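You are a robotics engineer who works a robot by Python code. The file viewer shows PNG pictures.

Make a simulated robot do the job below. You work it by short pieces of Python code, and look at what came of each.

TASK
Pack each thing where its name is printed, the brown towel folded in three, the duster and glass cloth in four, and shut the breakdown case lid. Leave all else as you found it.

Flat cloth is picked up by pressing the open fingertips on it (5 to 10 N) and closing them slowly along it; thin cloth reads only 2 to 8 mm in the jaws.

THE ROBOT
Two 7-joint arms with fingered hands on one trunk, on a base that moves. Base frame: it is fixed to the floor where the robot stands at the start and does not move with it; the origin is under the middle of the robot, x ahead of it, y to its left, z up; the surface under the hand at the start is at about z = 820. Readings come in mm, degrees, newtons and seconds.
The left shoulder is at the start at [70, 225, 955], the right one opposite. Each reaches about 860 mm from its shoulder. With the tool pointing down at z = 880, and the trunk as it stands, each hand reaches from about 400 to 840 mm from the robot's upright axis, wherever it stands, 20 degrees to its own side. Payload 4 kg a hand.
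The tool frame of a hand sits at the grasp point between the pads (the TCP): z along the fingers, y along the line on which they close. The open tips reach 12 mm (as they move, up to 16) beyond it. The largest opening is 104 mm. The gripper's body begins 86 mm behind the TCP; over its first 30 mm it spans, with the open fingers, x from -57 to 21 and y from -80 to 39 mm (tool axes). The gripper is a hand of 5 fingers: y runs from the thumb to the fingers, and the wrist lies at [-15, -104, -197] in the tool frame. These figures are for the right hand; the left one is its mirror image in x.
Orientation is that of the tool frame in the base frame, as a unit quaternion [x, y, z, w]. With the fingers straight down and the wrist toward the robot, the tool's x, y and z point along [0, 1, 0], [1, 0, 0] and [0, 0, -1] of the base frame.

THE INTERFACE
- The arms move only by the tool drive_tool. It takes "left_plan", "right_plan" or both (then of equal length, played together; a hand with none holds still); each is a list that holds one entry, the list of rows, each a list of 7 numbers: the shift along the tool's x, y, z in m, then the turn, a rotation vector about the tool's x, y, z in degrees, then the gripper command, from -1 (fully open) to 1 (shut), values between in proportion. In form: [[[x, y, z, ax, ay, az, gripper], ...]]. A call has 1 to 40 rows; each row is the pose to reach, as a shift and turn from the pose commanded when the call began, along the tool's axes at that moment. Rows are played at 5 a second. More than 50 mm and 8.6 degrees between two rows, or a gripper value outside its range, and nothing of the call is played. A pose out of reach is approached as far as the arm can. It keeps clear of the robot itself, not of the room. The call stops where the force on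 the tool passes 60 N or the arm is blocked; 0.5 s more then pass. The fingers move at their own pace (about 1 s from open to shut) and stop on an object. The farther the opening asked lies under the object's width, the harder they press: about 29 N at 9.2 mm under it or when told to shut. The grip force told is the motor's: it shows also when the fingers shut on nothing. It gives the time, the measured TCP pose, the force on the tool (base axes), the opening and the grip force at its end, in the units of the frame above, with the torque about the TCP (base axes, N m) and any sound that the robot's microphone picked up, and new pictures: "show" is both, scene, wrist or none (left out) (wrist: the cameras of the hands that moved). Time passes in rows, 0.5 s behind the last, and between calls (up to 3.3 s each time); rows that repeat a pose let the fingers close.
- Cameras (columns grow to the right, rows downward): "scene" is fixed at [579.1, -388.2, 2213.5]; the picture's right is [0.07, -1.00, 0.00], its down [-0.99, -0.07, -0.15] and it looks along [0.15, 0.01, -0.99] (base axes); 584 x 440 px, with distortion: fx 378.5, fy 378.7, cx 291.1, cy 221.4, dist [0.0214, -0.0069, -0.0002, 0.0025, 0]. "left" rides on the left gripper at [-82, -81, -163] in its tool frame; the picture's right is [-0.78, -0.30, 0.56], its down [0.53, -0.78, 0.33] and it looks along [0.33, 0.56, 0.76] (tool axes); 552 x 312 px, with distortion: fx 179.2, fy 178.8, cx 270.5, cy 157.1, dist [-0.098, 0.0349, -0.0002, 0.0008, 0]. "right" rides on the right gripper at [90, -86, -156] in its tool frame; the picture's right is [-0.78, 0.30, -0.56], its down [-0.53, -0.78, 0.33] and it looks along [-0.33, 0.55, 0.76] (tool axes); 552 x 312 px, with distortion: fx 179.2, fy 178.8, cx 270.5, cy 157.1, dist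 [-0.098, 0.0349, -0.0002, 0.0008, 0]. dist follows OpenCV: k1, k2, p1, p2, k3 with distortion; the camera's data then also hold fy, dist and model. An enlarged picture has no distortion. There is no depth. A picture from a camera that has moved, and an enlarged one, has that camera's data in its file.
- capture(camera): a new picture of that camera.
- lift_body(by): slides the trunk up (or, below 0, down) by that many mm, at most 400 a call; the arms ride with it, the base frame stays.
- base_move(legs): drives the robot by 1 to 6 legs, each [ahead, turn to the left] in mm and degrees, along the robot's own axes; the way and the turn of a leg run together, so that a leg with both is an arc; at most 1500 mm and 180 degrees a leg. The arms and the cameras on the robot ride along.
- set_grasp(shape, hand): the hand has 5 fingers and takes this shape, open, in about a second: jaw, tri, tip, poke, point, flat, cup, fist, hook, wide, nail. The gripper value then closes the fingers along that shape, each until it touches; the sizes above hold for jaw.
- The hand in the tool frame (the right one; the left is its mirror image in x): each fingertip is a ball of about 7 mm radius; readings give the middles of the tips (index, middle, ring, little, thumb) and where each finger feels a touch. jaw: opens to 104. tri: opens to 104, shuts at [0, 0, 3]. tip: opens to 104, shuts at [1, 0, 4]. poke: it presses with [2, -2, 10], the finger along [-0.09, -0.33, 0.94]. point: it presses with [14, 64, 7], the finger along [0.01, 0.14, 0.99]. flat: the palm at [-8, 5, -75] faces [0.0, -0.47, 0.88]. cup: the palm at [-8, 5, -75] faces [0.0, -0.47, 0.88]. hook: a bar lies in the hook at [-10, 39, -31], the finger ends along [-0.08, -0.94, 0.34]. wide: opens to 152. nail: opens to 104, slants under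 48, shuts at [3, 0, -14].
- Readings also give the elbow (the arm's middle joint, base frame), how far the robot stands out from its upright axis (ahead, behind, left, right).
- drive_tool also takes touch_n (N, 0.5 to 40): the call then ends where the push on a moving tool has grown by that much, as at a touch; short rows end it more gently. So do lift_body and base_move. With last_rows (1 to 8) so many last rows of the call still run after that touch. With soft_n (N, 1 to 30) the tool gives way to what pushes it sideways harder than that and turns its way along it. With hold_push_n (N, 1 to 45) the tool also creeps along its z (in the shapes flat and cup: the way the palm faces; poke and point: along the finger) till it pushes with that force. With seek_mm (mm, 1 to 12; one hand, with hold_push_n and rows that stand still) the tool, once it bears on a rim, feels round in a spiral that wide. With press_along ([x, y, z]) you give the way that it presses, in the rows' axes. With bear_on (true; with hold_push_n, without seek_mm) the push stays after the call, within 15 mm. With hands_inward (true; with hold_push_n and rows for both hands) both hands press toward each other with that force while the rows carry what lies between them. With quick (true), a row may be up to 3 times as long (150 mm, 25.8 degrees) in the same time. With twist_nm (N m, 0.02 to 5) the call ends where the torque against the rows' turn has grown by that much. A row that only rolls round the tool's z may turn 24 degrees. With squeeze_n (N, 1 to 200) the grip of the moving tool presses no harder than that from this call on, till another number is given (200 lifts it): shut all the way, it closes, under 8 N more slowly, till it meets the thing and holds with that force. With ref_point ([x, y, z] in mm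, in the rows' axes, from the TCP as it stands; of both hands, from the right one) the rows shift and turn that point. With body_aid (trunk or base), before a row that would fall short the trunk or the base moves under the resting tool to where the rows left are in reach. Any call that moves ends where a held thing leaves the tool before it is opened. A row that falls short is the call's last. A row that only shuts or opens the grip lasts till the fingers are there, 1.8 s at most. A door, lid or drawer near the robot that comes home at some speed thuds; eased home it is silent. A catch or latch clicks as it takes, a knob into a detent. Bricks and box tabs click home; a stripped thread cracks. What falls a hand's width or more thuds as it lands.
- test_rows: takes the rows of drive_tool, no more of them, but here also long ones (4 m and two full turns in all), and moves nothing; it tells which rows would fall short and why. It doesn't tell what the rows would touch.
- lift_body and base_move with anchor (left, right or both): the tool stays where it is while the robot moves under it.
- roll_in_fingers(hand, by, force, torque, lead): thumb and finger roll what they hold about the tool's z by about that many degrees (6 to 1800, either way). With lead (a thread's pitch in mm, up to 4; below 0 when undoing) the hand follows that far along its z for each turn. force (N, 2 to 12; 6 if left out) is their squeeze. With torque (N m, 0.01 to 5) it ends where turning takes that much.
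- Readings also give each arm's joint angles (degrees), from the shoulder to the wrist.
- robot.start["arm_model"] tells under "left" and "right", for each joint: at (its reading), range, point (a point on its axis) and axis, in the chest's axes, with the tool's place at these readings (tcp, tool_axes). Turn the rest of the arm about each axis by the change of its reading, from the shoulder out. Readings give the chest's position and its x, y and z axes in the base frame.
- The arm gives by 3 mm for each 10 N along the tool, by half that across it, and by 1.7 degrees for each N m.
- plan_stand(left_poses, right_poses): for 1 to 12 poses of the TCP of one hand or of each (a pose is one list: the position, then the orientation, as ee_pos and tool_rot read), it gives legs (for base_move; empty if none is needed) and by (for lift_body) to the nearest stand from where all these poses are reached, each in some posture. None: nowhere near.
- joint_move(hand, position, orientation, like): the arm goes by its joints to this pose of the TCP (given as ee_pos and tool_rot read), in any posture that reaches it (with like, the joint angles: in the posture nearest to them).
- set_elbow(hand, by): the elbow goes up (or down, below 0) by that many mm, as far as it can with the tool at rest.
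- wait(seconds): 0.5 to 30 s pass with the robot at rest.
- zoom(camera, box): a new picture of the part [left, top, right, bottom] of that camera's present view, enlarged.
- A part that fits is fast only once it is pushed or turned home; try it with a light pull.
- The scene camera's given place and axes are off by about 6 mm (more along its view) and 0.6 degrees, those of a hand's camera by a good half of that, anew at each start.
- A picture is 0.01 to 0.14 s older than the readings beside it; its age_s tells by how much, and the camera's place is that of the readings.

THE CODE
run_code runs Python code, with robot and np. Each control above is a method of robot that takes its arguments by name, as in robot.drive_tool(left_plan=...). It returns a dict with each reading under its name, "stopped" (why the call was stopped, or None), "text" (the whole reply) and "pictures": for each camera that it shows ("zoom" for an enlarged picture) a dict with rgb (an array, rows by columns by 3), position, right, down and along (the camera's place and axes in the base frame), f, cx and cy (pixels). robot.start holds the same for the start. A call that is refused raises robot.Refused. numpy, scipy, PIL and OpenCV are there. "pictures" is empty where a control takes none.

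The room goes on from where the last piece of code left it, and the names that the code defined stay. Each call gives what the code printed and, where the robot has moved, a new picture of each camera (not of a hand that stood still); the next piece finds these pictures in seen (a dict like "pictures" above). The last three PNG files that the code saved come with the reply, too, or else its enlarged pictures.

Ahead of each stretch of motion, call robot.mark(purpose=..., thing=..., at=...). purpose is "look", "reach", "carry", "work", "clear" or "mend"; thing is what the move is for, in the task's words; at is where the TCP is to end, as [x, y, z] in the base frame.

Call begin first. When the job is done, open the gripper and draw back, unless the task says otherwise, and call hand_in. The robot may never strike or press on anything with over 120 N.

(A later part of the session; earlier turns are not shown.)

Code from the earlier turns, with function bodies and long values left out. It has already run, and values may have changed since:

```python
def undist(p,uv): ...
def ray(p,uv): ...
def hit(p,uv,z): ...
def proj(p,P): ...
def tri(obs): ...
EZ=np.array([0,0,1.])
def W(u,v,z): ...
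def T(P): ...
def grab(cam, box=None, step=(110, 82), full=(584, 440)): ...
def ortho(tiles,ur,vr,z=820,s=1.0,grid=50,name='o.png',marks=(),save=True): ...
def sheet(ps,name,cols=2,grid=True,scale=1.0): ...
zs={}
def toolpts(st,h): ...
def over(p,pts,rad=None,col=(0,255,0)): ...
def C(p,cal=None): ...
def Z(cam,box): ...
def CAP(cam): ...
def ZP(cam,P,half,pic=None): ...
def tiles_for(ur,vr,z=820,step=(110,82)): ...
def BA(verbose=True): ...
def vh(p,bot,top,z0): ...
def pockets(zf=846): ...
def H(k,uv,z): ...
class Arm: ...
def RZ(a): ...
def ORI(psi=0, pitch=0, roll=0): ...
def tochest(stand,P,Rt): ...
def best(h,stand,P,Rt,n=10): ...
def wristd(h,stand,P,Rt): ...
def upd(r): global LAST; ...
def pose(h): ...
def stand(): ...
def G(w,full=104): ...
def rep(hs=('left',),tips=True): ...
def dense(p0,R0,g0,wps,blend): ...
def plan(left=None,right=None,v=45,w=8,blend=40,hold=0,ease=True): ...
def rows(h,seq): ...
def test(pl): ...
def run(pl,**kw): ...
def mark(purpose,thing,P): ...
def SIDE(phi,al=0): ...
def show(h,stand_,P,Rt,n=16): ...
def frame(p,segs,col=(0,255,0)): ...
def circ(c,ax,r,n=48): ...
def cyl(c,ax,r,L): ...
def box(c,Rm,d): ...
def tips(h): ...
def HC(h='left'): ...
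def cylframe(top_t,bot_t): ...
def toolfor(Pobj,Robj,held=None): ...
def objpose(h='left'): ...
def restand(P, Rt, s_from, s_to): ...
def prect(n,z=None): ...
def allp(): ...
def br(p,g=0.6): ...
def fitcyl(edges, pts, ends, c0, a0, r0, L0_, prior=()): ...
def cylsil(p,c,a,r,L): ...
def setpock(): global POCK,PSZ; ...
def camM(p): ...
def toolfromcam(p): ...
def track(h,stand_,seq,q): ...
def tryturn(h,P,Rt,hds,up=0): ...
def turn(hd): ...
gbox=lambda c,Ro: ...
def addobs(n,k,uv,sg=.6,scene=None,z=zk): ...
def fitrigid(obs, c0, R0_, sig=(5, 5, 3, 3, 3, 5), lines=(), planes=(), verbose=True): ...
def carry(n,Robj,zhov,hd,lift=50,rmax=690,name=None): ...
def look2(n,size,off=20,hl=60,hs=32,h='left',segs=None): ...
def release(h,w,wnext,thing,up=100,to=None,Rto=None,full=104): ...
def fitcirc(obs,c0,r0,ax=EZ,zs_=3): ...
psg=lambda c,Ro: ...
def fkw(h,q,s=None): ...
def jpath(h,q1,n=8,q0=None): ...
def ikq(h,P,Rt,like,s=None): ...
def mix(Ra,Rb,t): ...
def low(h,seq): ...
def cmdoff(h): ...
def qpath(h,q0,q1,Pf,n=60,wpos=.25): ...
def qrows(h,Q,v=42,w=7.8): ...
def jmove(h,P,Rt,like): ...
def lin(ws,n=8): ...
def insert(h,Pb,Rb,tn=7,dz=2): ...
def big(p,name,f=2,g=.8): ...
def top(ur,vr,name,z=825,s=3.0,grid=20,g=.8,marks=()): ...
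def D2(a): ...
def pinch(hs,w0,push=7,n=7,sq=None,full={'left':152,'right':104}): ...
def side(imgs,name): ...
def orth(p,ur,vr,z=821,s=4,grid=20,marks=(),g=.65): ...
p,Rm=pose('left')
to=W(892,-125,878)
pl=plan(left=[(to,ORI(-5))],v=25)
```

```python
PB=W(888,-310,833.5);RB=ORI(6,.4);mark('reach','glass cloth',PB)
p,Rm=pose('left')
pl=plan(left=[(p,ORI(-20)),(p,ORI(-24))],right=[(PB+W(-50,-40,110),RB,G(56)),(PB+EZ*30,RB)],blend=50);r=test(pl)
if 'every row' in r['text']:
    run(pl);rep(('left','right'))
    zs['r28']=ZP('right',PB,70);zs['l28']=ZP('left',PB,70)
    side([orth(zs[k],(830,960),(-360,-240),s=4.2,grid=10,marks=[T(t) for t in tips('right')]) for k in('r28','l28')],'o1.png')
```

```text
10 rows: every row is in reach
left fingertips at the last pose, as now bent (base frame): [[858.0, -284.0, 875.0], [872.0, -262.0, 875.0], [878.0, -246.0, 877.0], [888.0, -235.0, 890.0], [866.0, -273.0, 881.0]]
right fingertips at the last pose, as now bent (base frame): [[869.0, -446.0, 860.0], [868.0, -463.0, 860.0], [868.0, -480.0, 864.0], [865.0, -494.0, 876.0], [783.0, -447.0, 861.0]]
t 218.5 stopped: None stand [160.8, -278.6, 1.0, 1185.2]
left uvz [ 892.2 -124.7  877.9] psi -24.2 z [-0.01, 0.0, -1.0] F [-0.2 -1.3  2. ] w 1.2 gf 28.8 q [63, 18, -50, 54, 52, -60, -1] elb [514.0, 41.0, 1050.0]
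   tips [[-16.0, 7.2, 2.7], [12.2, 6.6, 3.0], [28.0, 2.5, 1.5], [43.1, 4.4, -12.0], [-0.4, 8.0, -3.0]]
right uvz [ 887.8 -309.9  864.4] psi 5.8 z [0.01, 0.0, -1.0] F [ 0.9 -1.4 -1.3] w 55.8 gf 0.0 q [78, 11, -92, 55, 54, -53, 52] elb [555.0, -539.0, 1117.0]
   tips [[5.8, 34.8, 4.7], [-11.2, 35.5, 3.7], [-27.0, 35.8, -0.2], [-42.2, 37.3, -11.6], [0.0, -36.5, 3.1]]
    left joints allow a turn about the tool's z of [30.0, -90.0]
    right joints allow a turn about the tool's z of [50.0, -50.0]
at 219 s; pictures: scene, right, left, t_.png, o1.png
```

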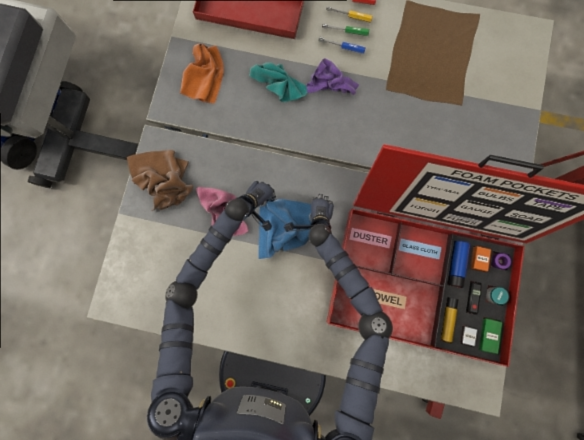

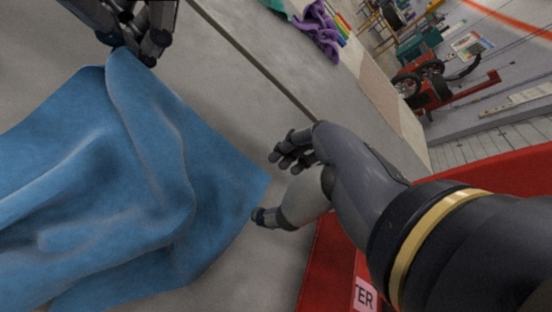

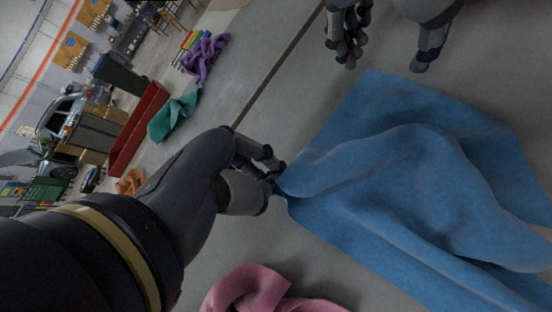

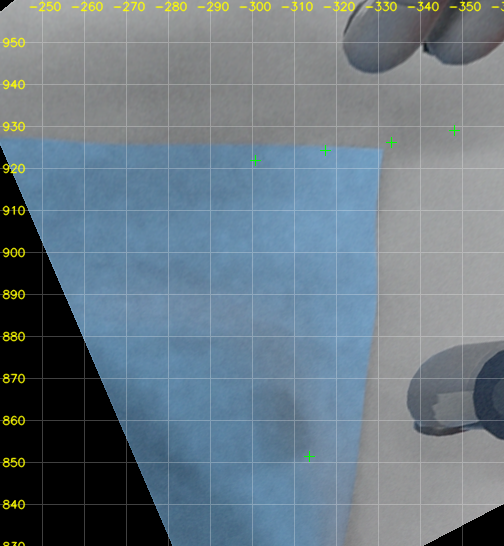

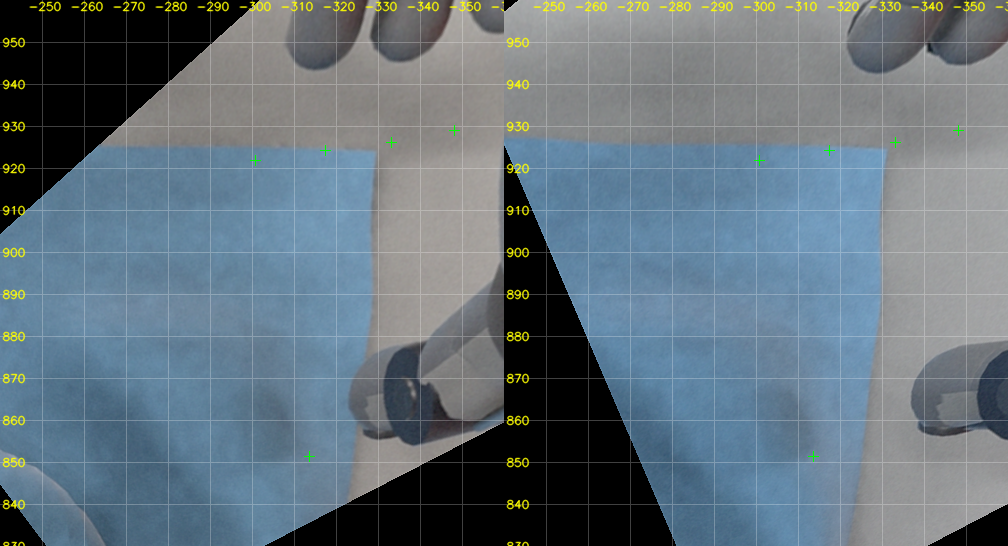

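```python
FULL={'left':152,'right':104}
def press_close(hs,w0,w1=21,push=11,step=5,pre=3):
    pl={}
    n=int(np.ceil((w0-w1)/step))
    for h in hs:
        p,Rm=pose(h);pl[h]=[(p,Rm,G(w0,FULL[h]))]*pre+[(p,Rm,G(w0+(w1-w0)*i/n,FULL[h])) for i in range(1,n+1)]
    return run(pl,hold_push_n=push)
RB=ORI(3,.5);PB=W(894,-307,833)
run(plan(right=[(PB,RB)],v=18),touch_n=8);rep(('right',))
mark('work','glass cloth',PB)
press_close(['right'],56);rep(('right',))
sheet([br(ZP('right',pose('right')[0],60),.6),br(ZP('left',pose('right')[0],46),.6)],'o1.png')
```

```text
t 220.2 stopped: None stand [160.9, -278.3, 1.0, 1185.2]
right uvz [ 894.4 -307.1  832.4] psi 3.1 z [0.0, -0.0, -1.0] F [-0.7  0.2  1.1] w 56.1 gf 0.1 q [75, 7, -92, 47, 52, -51, 53] elb [554.0, -516.0, 1100.0]
   tips [[5.8, 34.8, 4.7], [-11.2, 35.5, 3.7], [-27.0, 35.8, -0.2], [-42.2, 37.3, -11.6], [0.0, -36.5, 3.1]]
    right joints allow a turn about the tool's z of [40.0, -50.0]
t 223.1 stopped: None stand [159.7, -278.3, 1.0, 1185.2]
right uvz [ 895.8 -305.2  829.9] psi 3.3 z [0.02, 0.0, -1.0] F [1.5 1.1 9.9] w 18.3 gf 5.7 q [75, 6, -92, 46, 51, -50, 53] elb [552.0, -514.0, 1097.0]
   tips [[5.7, 14.9, 3.8], [-11.5, 14.7, 2.6], [-26.9, 13.9, -0.4], [-42.8, 16.4, -12.0], [0.9, -1.9, -1.2]]
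    left_mean force [0.37, -1.18, 2.04]
    right_mean force [0.63, 0.14, 9.28]
    right_touch [[10.3, 15.0, 10.9], None, None, None, None]
    right joints allow a turn about the tool's z of [40.0, -40.0]
at 224 s; pictures: scene, right, o1.png
```

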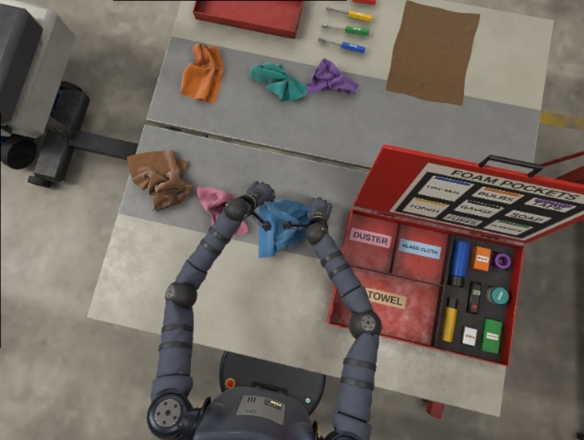

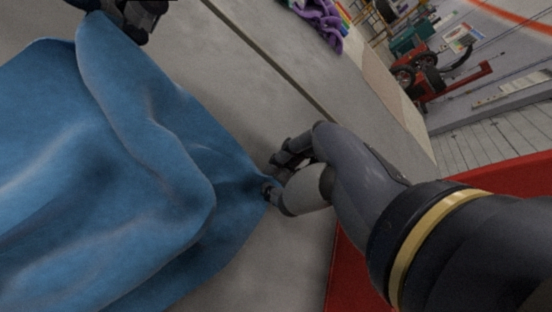

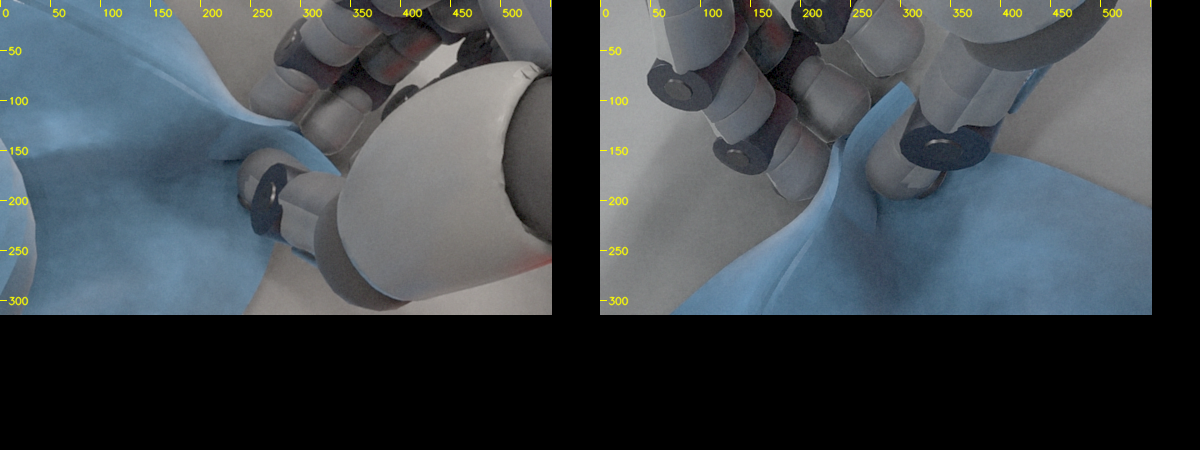

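```python
p,Rm=pose('right')
run({'right':[(p+EZ*1,Rm,G(8)),(p+EZ*3,Rm,1),(p+EZ*6,Rm,1),(p+EZ*10,Rm,1),(p+EZ*22,Rm,1)]},squeeze_n=12);rep(('right',));cmdoff('right')
def two(u,z,vm,sep,psi=14,pitch=0,g=None): return (W(u,vm+sep/2,z),ORI(-psi,pitch),g),(W(u,vm-sep/2,z),ORI(psi,pitch),g)
def plan2(pts,**kw):
    w=[two(*x) for x in pts];return plan(left=[a for a,b in w],right=[b for a,b in w],**kw)
pl=plan2([(850,960,-235,188,14,8),(800,1105,-250,192,14,22)],v=32,blend=60);r=test(pl)
if 'every row' in r['text']:
    mark('work','glass cloth',W(800,-250,1105));run(pl);rep(('left','right'))
```

```text
t 225.2 stopped: None stand [160.9, -278.4, 1.0, 1185.2]
right uvz [ 893.8 -306.7  845.6] psi 3.1 z [0.01, -0.0, -1.0] F [-1.1  0.   0.7] w 9.6 gf 11.9 q [76, 8, -91, 49, 51, -53, 53] elb [555.0, -521.0, 1105.0]
   tips [[6.4, 12.2, 3.8], [-11.6, 11.4, 3.1], [-26.5, 7.5, -0.6], [-42.6, 11.3, -11.5], [0.1, -3.2, -0.3]]
    right joints allow a turn about the tool's z of [40.0, -50.0]
right commanded - measured [ 0.4 -0.3 -0.2] spread 1.2
10 rows: every row is in reach
left fingertips at the last pose, as now bent (base frame): [[766.0, -298.0, 1105.0], [776.0, -273.0, 1105.0], [779.0, -257.0, 1105.0], [782.0, -242.0, 1118.0], [770.0, -285.0, 1111.0]]
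right fingertips at the last pose, as now bent (base frame): [[746.0, -464.0, 1106.0], [745.0, -481.0, 1106.0], [744.0, -497.0, 1108.0], [743.0, -514.0, 1120.0], [731.0, -471.0, 1104.0]]
t 227.7 stopped: None stand [160.9, -278.5, 1.0, 1184.7]
left uvz [ 800.  -154.4 1105.1] psi -14.0 z [0.36, -0.09, -0.93] F [ 1.9 -0.6  1.5] w 1.2 gf 29.1 q [64, 31, -44, 106, 36, -79, 36] elb [491.0, 112.0, 1073.0]
   tips [[-16.0, 7.2, 2.7], [12.2, 6.6, 3.0], [28.0, 2.5, 1.5], [43.1, 4.4, -12.0], [-0.4, 8.0, -3.0]]
right uvz [ 800.1 -346.2 1105.5] psi 14.0 z [0.36, 0.09, -0.93] F [-0.7 -0.3 -1. ] w 7.1 gf 12.1 q [94, 37, -83, 105, 45, -66, 63] elb [512.0, -681.0, 1206.0]
   tips [[6.2, 11.5, 4.4], [-11.1, 10.3, 3.2], [-27.3, 6.7, 0.4], [-43.4, 8.2, -11.7], [0.1, -3.2, -0.3]]
    left joints allow a turn about the tool's z of [190.0, -60.0]
    right joints allow a turn about the tool's z of [130.0, -190.0]
at 228 s; pictures: scene, right, left
```

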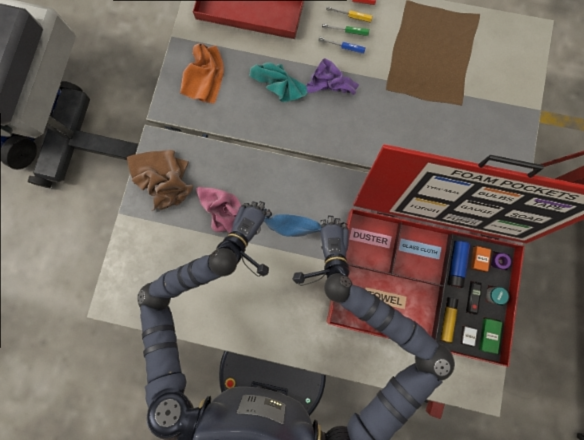

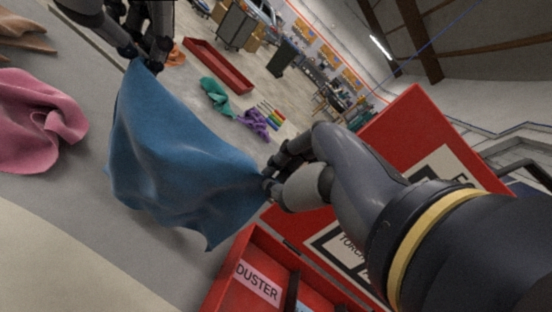

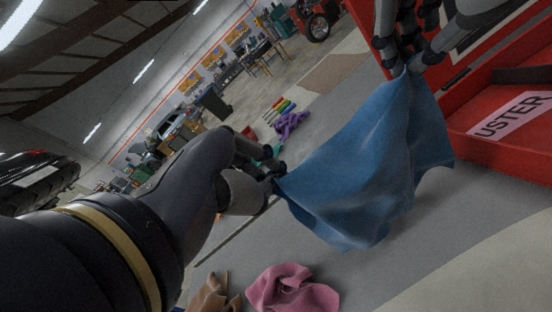

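```python
cc=W(800,-250,980)
zs['r29']=ZP('right',cc+EZ*30,135);zs['l29']=ZP('left',cc+EZ*30,135);zs['s29']=ZP('scene',cc+EZ*60,45)
sheet([br(zs[k],.65) for k in('r29','l29','s29')],'o1.png')
```

```text
at 229 s; pictures: o1.png
```

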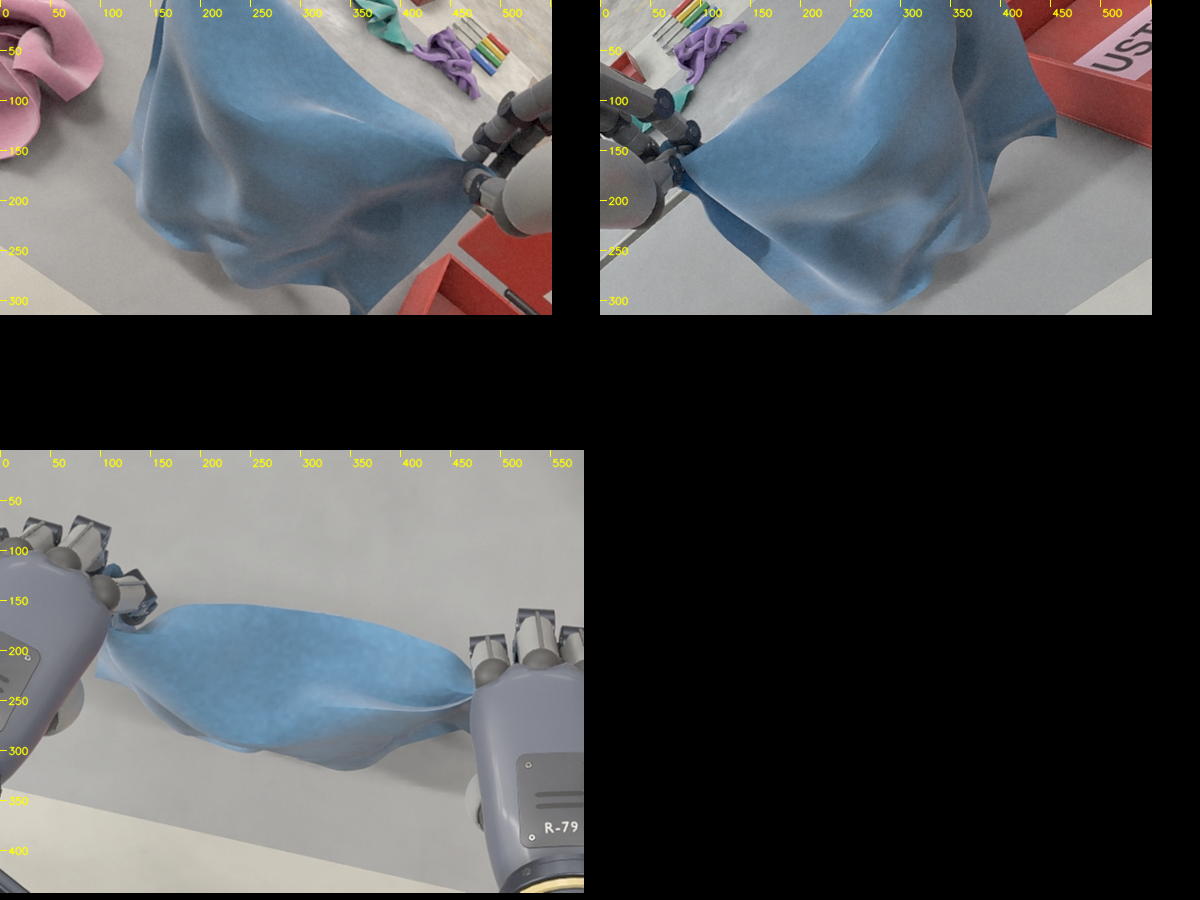

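```python
print(T(tri([(zs['r29'],(357,318)),(zs['l29'],(456,137))])[0]))
mark('work','glass cloth',W(610,-250,885))
pl=plan2([(835,1062,-250,202,14,18),(760,990,-250,203,14,12),(610,885,-250,203,14,0)],v=28,blend=50);r=test(pl)
if 'every row' in r['text']:
    run(pl);rep(('left','right'))
    _=top((560,900),(-420,-80),'o1.png',s=2.8,z=821)
```

```text
[ 802.4 -379.3  887. ]
14 rows: every row is in reach
left fingertips at the last pose, as now bent (base frame): [[578.0, -262.0, 882.0], [589.0, -237.0, 882.0], [591.0, -221.0, 884.0], [599.0, -208.0, 897.0], [585.0, -249.0, 888.0]]
right fingertips at the last pose, as now bent (base frame): [[557.0, -438.0, 880.0], [557.0, -455.0, 881.0], [555.0, -472.0, 884.0], [558.0, -487.0, 896.0], [543.0, -445.0, 884.0]]
t 232.3 stopped: None stand [160.9, -278.3, 1.0, 1185.1]
left uvz [ 609.7 -148.1  885. ] psi -14.0 z [-0.0, -0.01, -1.0] F [ 2.3 -1.6  2.6] w 0.3 gf 29.2 q [37, 42, -53, 130, 29, -86, 50] elb [387.0, 162.0, 990.0]
   tips [[-8.4, 9.7, 4.7], [14.8, 6.4, 2.5], [28.1, 2.9, 1.3], [42.9, 4.0, -11.6], [3.3, 9.2, -4.1]]
right uvz [ 610.9 -351.   883.6] psi 13.9 z [0.0, 0.0, -1.0] F [-0.3  1.4  0.8] w 7.1 gf 12.5 q [75, 41, -96, 128, 34, -77, 82] elb [490.0, -699.0, 1114.0]
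   tips [[6.2, 11.5, 4.4], [-11.1, 10.3, 3.2], [-27.3, 6.7, 0.4], [-43.4, 8.2, -11.7], [-0.2, -2.4, 0.5]]
    left joints allow a turn about the tool's z of [230.0, -40.0]
    right joints allow a turn about the tool's z of [90.0, -240.0]
at 232 s; pictures: scene, right, left, o1.png
```

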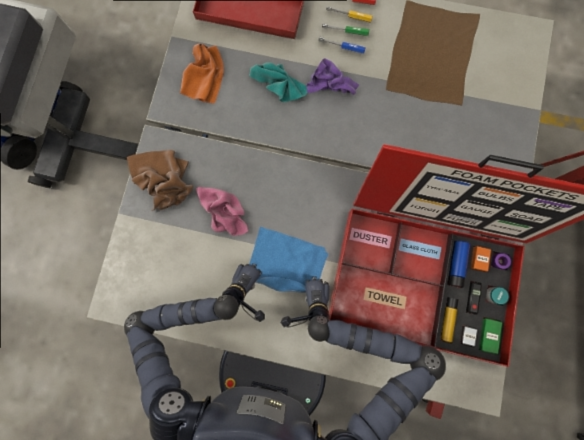

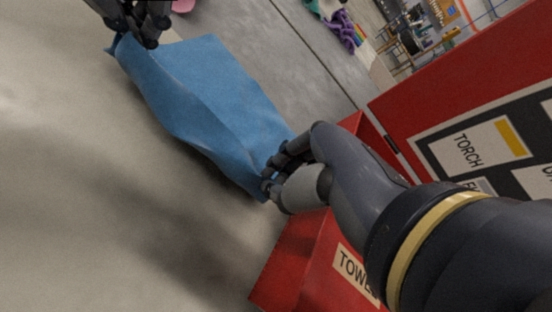

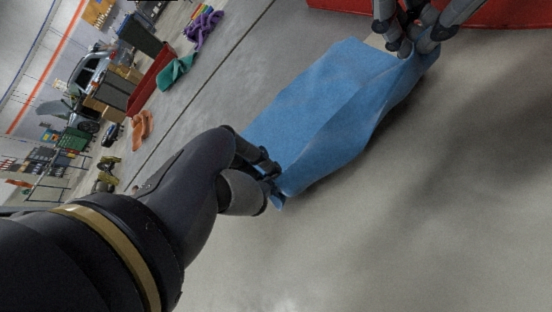

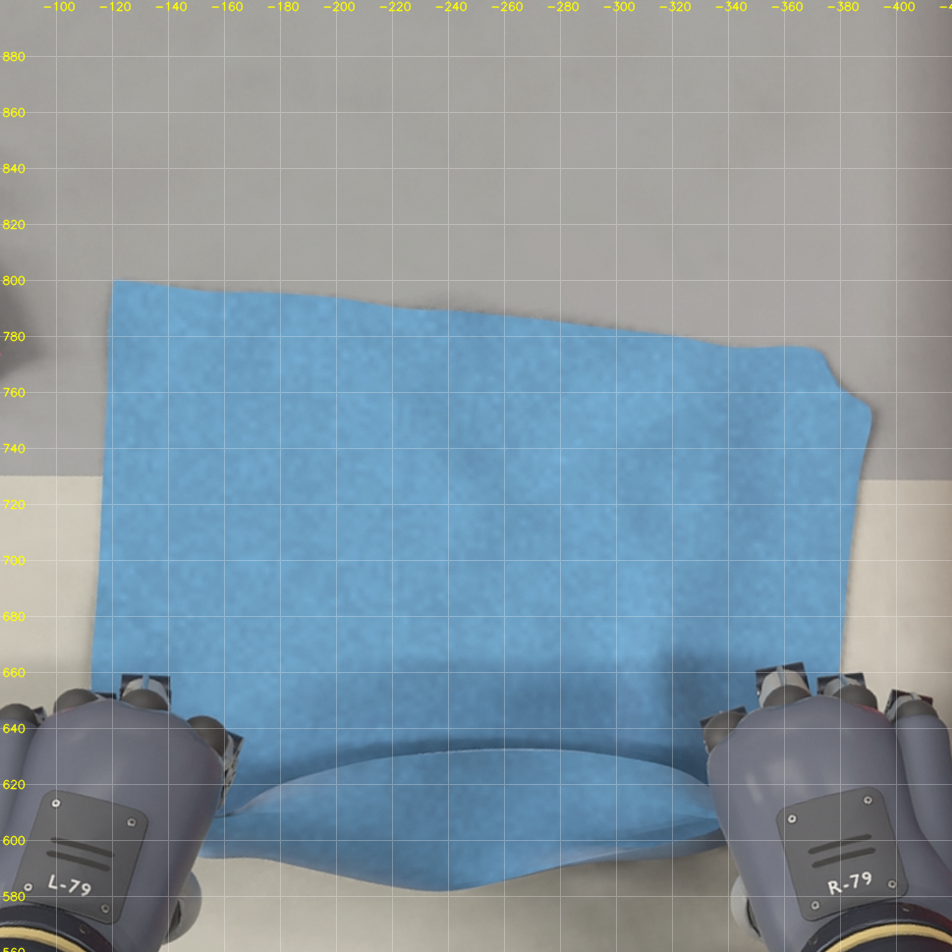

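```python
mark('work','glass cloth',W(535,-250,872))
pl=plan2([(535,872,-250,217,14,-10)],v=20);r=test(pl)
if 'every row' in r['text']:
    run(pl);rep(('left','right'))
    _=top((500,840),(-420,-80),'o1.png',s=2.8,z=821)
```

```text
6 rows: every row is in reach
left fingertips at the last pose, as now bent (base frame): [[510.0, -237.0, 866.0], [516.0, -216.0, 868.0], [518.0, -202.0, 871.0], [528.0, -190.0, 884.0], [515.0, -228.0, 875.0]]
right fingertips at the last pose, as now bent (base frame): [[480.0, -434.0, 867.0], [480.0, -451.0, 868.0], [479.0, -467.0, 871.0], [484.0, -482.0, 883.0], [467.0, -441.0, 872.0]]
t 234.0 stopped: None stand [160.8, -278.5, 1.0, 1184.5]
left uvz [ 535.2 -142.3  872.3] psi -13.9 z [-0.17, 0.05, -0.98] F [ 1.9 -2.1  2.2] w 0.3 gf 29.0 q [35, 43, -54, 137, 34, -96, 54] elb [375.0, 165.0, 985.0]
   tips [[-8.4, 9.7, 4.7], [14.8, 6.4, 2.5], [28.1, 2.9, 1.3], [42.9, 4.0, -11.6], [3.3, 9.2, -4.1]]
right uvz [ 535.  -359.1  872.8] psi 14.0 z [-0.17, -0.04, -0.98] F [1.4 2.  1. ] w 7.1 gf 11.8 q [74, 41, -96, 135, 42, -84, 85] elb [488.0, -700.0, 1109.0]
   tips [[6.2, 11.5, 4.4], [-11.1, 10.3, 3.2], [-27.3, 6.7, 0.4], [-43.4, 8.2, -11.7], [-0.2, -2.4, 0.5]]
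    left joints allow a turn about the tool's z of [240.0, -90.0]
    right joints allow a turn about the tool's z of [90.0, -240.0]
at 234 s; pictures: scene, right, left, o1.png
```

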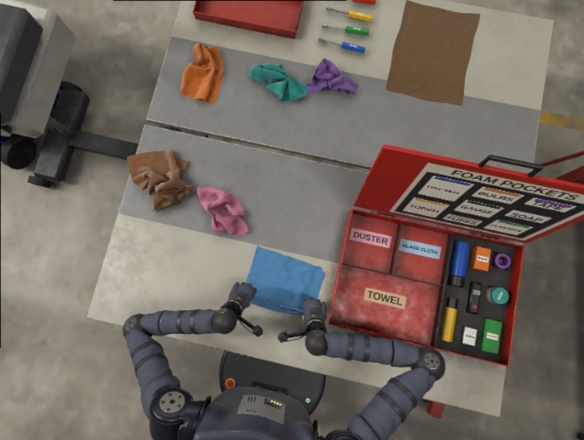

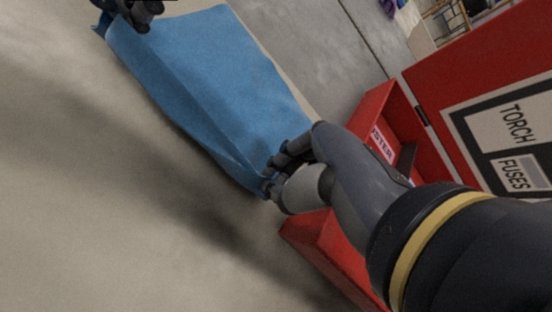

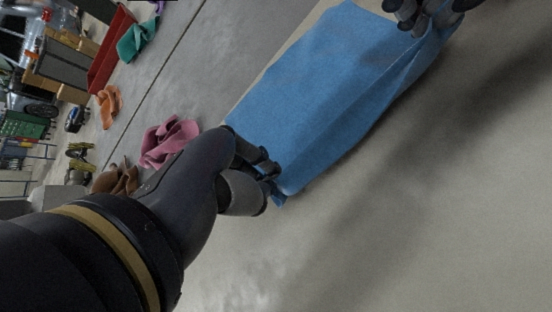

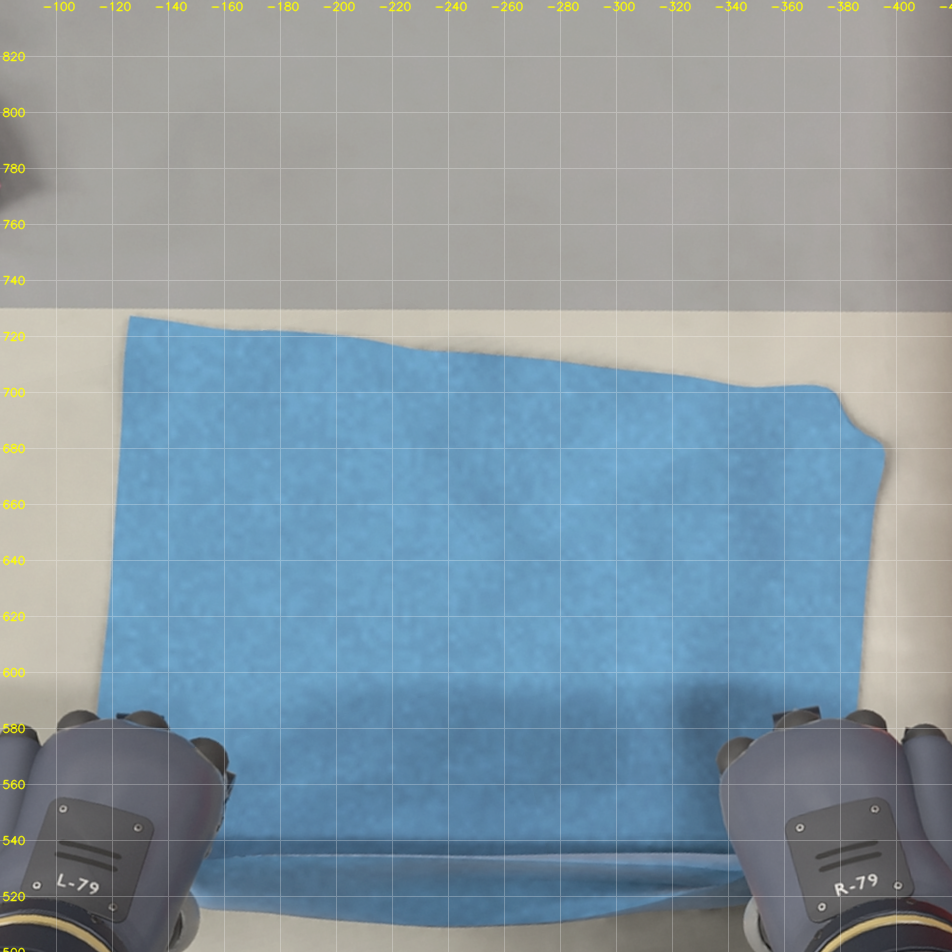

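```python
def twoR(c,z,rot,sep,psi=14,pitch=0,g=None):
    e=D2(rot+90);P=W(c[0],c[1],z);return (P+e*sep/2,ORI(rot-psi,pitch),g),(P-e*sep/2,ORI(rot+psi,pitch),g)
def planR(pts,**kw):
    w=[twoR(*x) for x in pts];return plan(left=[a for a,b in w],right=[b for a,b in w],**kw)
mark('work','glass cloth',W(692,-260,842))
pl=planR([((590,-252),905,-3,215,14,-8),((660,-257),885,-5.2,215,12,-12),((690,-260),845,-5.2,215,12,-15)],v=22,blend=30);r=test(pl)
if 'every row' in r['text']:
    run(pl);rep(('left','right'))
    _=top((540,780),(-420,-80),'o1.png',s=3,z=823)
    sheet([br(ZP('left',pose('left')[0],70),.6),br(ZP('right',pose('right')[0],70),.6),br(ZP('right',pose('left')[0],50),.6),br(ZP('left',pose('right')[0],50),.6)],'o2.png')
```

```text
10 rows: every row is in reach
left fingertips at the last pose, as now bent (base frame): [[669.0, -275.0, 838.0], [677.0, -254.0, 841.0], [679.0, -240.0, 844.0], [691.0, -229.0, 856.0], [676.0, -266.0, 847.0]]
right fingertips at the last pose, as now bent (base frame): [[623.0, -466.0, 837.0], [620.0, -483.0, 839.0], [617.0, -499.0, 843.0], [622.0, -515.0, 854.0], [609.0, -471.0, 844.0]]
t 236.8 stopped: None stand [161.0, -278.3, 1.0, 1184.3]
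left uvz [ 699.5 -152.6  844.8] psi -17.2 z [-0.24, 0.07, -0.97] F [ 0.2 -1.4  1. ] w 0.3 gf 29.1 q [48, 30, -54, 98, 43, -85, 33] elb [451.0, 102.0, 998.0]
   tips [[-8.4, 9.7, 4.7], [14.8, 6.4, 2.5], [28.1, 2.9, 1.3], [42.9, 4.0, -11.6], [3.3, 9.2, -4.1]]
right uvz [ 680.3 -366.8  844.3] psi 6.8 z [-0.26, -0.04, -0.97] F [-0.5  0.9  0.6] w 7.1 gf 12.1 q [75, 34, -92, 102, 55, -73, 68] elb [511.0, -668.0, 1109.0]
   tips [[6.2, 11.5, 4.4], [-11.1, 10.3, 3.2], [-27.3, 6.7, 0.4], [-43.4, 8.2, -11.7], [-0.2, -2.4, 0.5]]
    left joints allow a turn about the tool's z of [120.0, -150.0]
    right joints allow a turn about the tool's z of [150.0, -150.0]
at 237 s; pictures: scene, right, left, o1.png, o2.png
```

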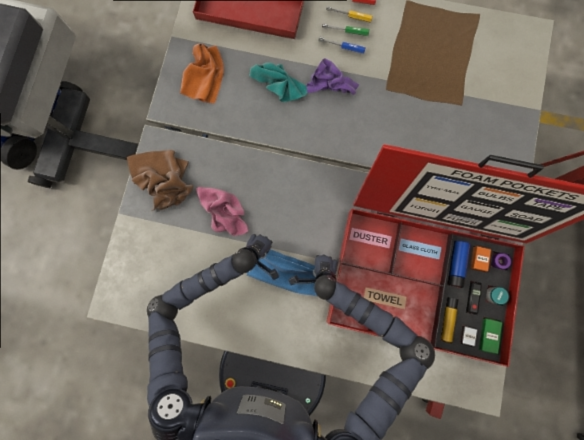

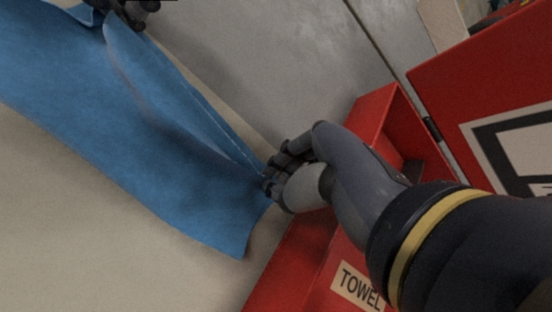

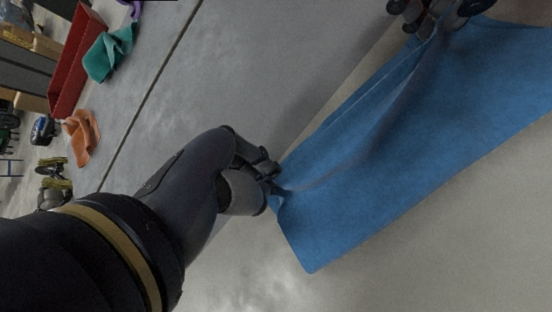

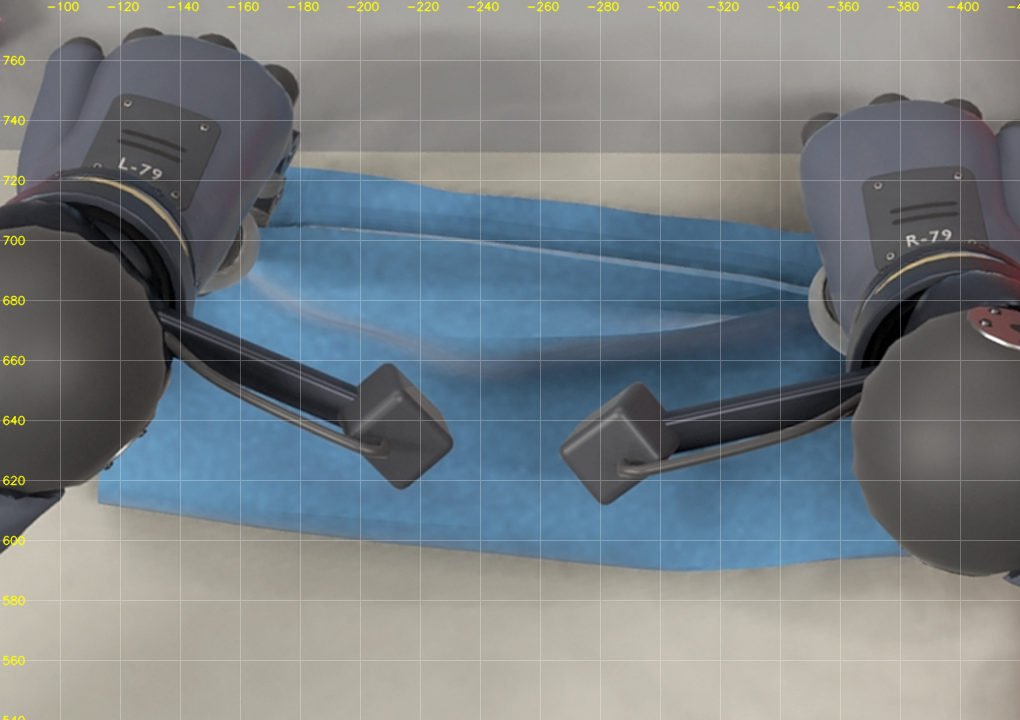

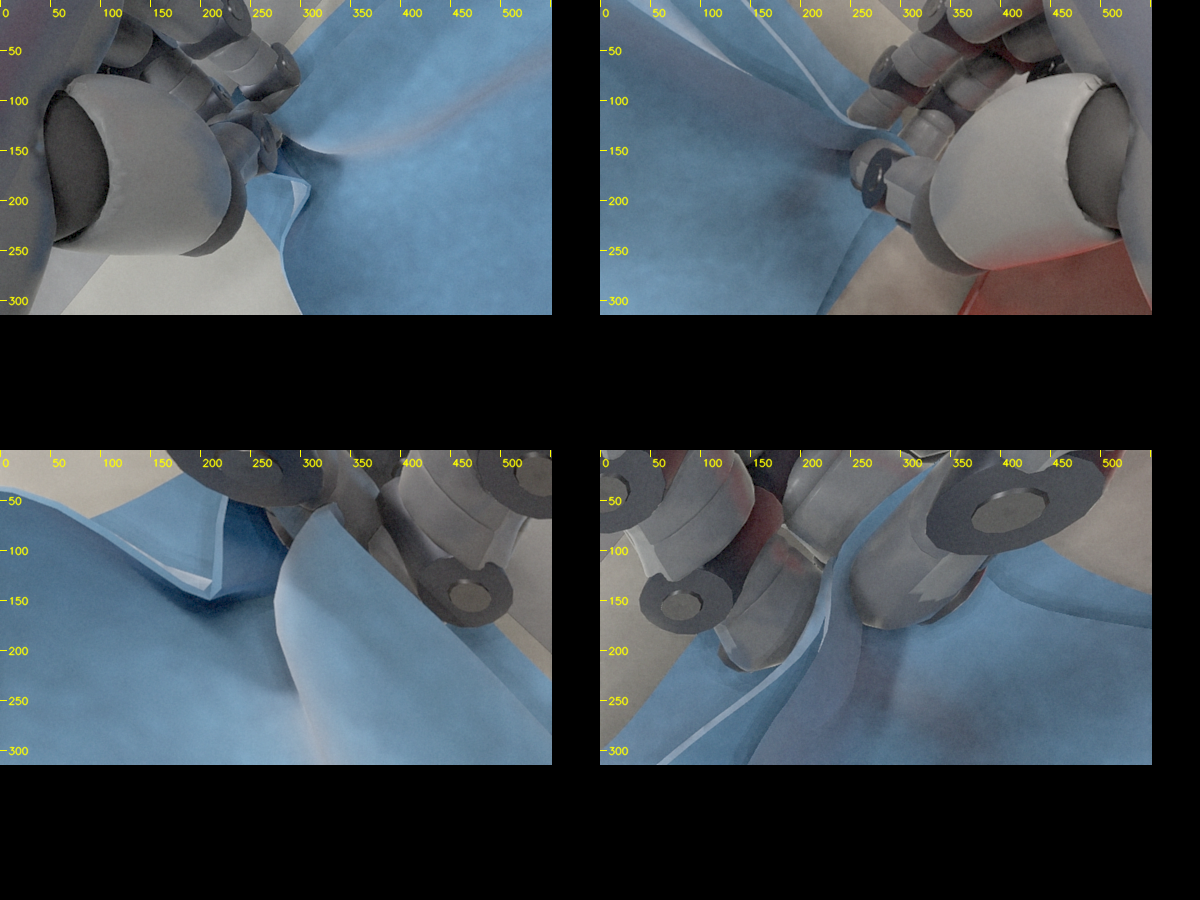

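```python
pl=planR([((698,-261),840,-5.2,216,12,-15)],v=12)
(Pl,Rl,_),(Pr,Rr_,_)=twoR((698,-261),840,-5.2,216,12,-15)
for h,P,Rm in(('left',Pl,Rl),('right',Pr,Rr_)): pl[h]+=[(P,Rm,G(14,FULL[h])),(P,Rm,G(28,FULL[h])),(P+EZ*4,Rm,G(34,FULL[h])),(P+EZ*18,Rm,G(34,FULL[h]))]
mark('clear','glass cloth',Pl+EZ*60);run(pl)
pl=plan(left=[(Pl+W(-10,40,75),ORI(-25),G(44,152))],right=[(Pr+W(-10,-25,100),ORI(20),G(44))],v=35);run(pl);rep(('left','right'))
L30=HC('left');R30=HC('right')
side([orth(L30,(540,780),(-430,-80),823,1.7,20),orth(R30,(540,780),(-430,-80),823,1.7,20)],'o2.png')
_=top((540,780),(-420,-80),'o1.png',s=3,z=823)
```

```text
t 241.4 stopped: None stand [160.7, -278.3, 1.0, 1184.8]
left uvz [ 697.2 -114.1  914.9] psi -25.2 z [-0.0, 0.0, -1.0] F [ 0.4 -1.7  2.1] w 43.1 gf 0.0 q [45, 43, -46, 112, 47, -76, 26] elb [413.0, 165.0, 1018.0]
   tips [[-6.4, 29.5, 4.9], [11.0, 28.4, 3.4], [26.7, 29.2, -0.1], [42.2, 31.2, -11.7], [0.2, -30.1, 3.5]]
right uvz [ 678.  -394.   940.8] psi 19.6 z [0.0, -0.0, -1.0] F [ 1.1  0.4 -1. ] w 42.2 gf 0.0 q [81, 48, -88, 119, 51, -67, 59] elb [469.0, -732.0, 1148.0]
   tips [[5.8, 27.8, 3.6], [-10.9, 29.1, 4.0], [-26.6, 29.2, -0.4], [-43.0, 31.2, -11.2], [-1.2, -29.1, 2.6]]
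    left joints allow a turn about the tool's z of [190.0, -60.0]
    right joints allow a turn about the tool's z of [120.0, -210.0]
at 242 s; pictures: scene, right, left, t_.png, o2.png, o1.png
```

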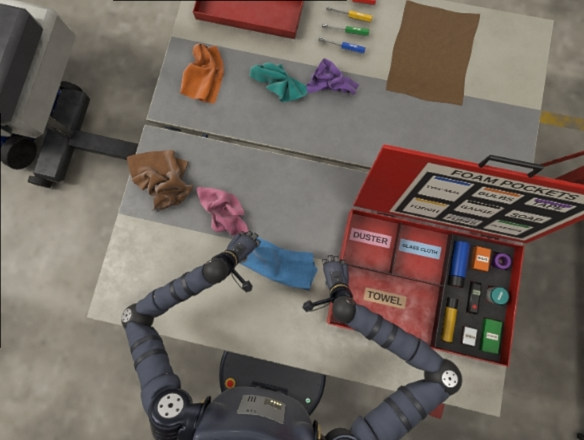

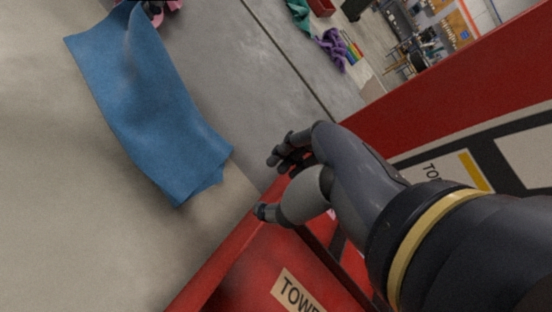

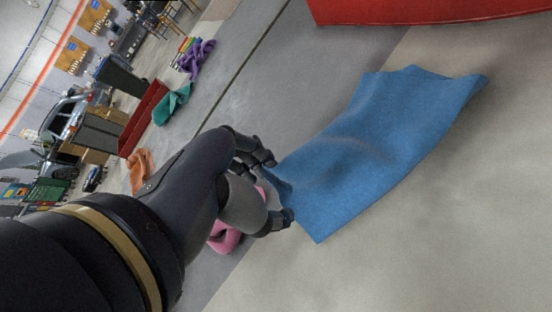

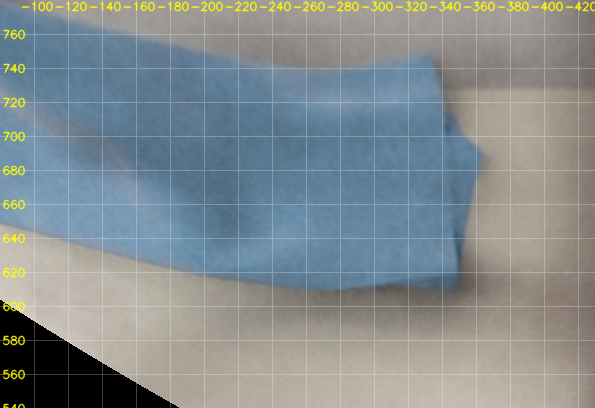

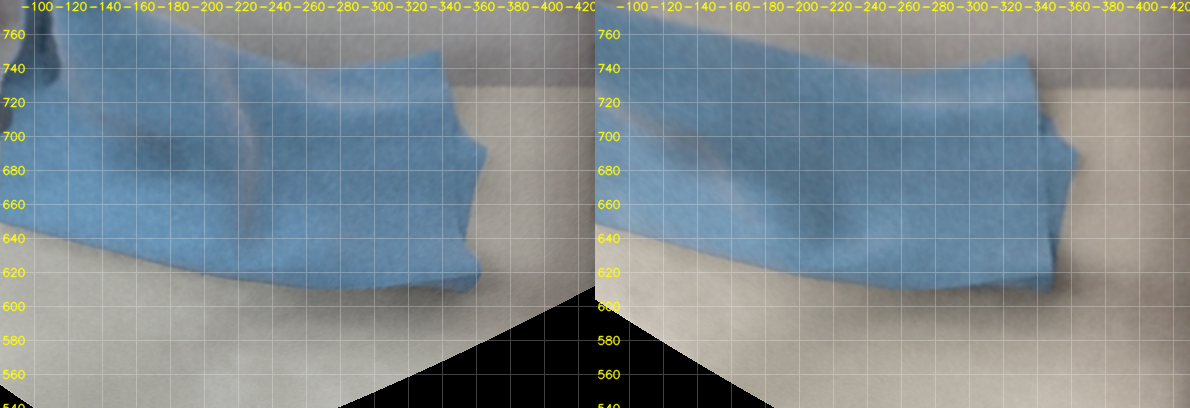

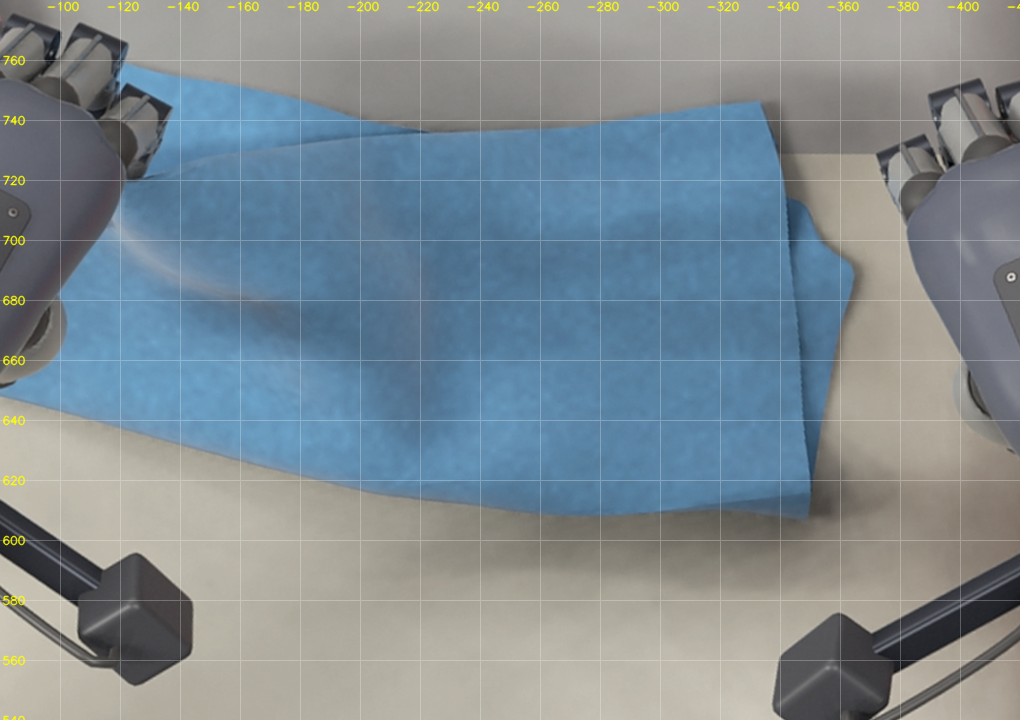

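```python
tp=tips('left');sheet([br(ZP('left',tp[0],46),.55),br(ZP('left',tp[0]-EZ*40,90),.6),br(ZP('right',tp[0],46),.6),br(ZP('right',tp[0]-EZ*50,80),.6)],'o1.png')
```

```text
at 242 s; pictures: o1.png
```

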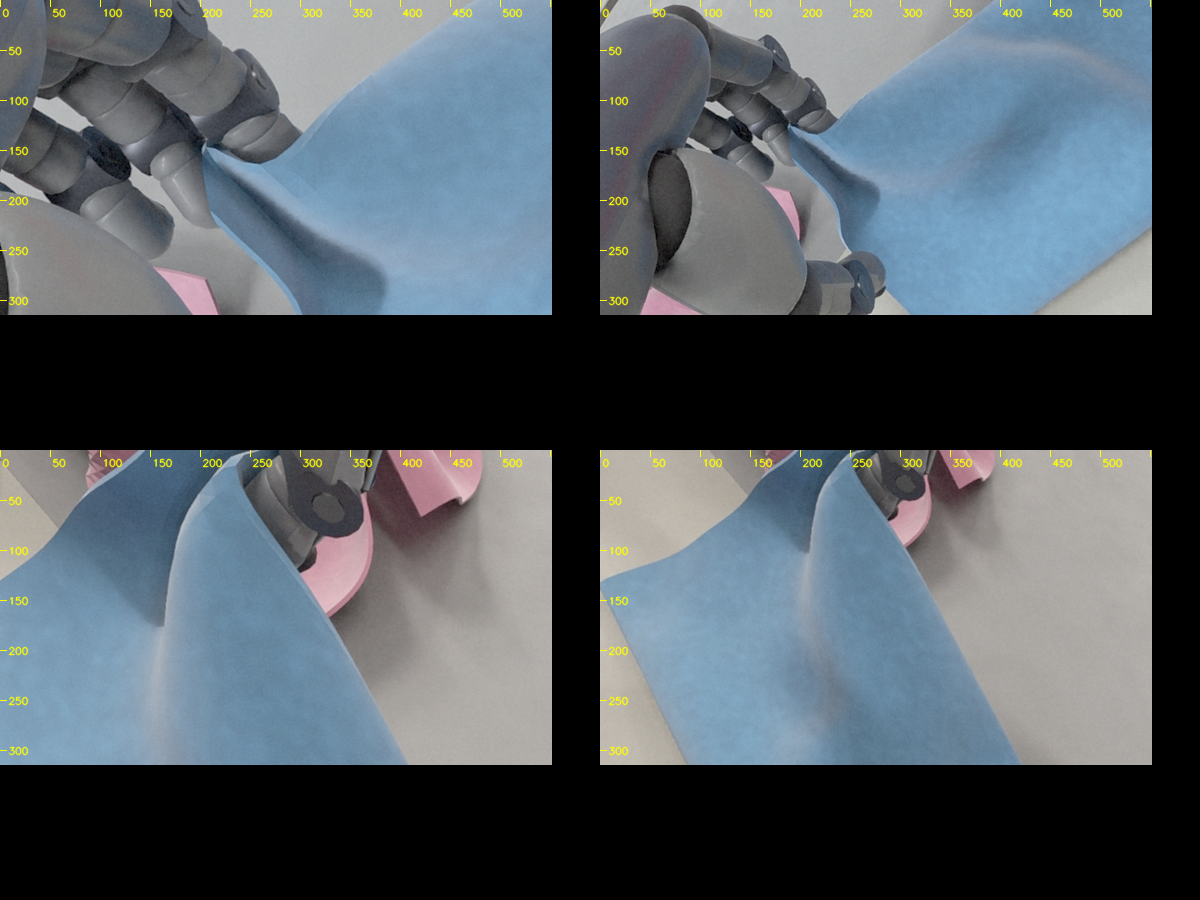

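```python
RB=ORI(7,.5);PB=W(747,-333,0)+D2(7)*(4-31)+D2(97)*22;PB[2]=833.5
mark('mend','glass cloth',PB)
pl=plan(right=[(PB+EZ*60+W(0,-20,0),RB,G(48)),(PB,RB)],v=[40,18],blend=20);r=test(pl)
run(pl);rep(('right',))
press_close(['right'],48,20,push=10);rep(('right',))
sheet([br(ZP('right',pose('right')[0],60),.6),br(ZP('left',pose('right')[0],46),.6)],'o1.png')
```

```text
7 rows: every row is in reach
right fingertips at the last pose, as now bent (base frame): [[686.0, -420.0, 829.0], [686.0, -437.0, 829.0], [685.0, -453.0, 833.0], [687.0, -469.0, 845.0], [628.0, -425.0, 830.0]]
t 243.6 stopped: None stand [160.7, -278.4, 1.0, 1185.4]
right uvz [ 717.  -313.4  833.5] psi 7.4 z [0.01, 0.0, -1.0] F [ 0.2 -0.6  2.3] w 47.1 gf 0.0 q [71, 28, -94, 101, 34, -70, 78] elb [521.0, -634.0, 1086.0]
   tips [[5.7, 30.7, 4.7], [-10.6, 30.9, 4.7], [-26.9, 32.0, 0.5], [-43.2, 33.3, -12.6], [0.6, -33.0, 3.0]]
    right joints allow a turn about the tool's z of [130.0, -50.0]
t 247.1 stopped: None stand [160.1, -278.3, 1.0, 1185.3]
right uvz [ 718.2 -312.3  830. ] psi 7.4 z [0.02, 0.01, -1.0] F [-0.4  1.2  8.7] w 22.3 gf 11.4 q [70, 28, -94, 100, 33, -69, 79] elb [520.0, -632.0, 1082.0]
   tips [[5.9, 15.8, 2.0], [-9.9, 17.6, 2.6], [-27.4, 14.9, 0.4], [-43.1, 17.3, -11.6], [1.1, -6.1, 0.6]]
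    left_mean force [1.6, -2.11, 2.85]
    right_mean force [0.25, 0.41, 8.25]
    right_touch [[10.5, 14.8, 11.0], None, None, None, None]
    right joints allow a turn about the tool's z of [130.0, -50.0]
at 247 s; pictures: scene, right, o1.png
```

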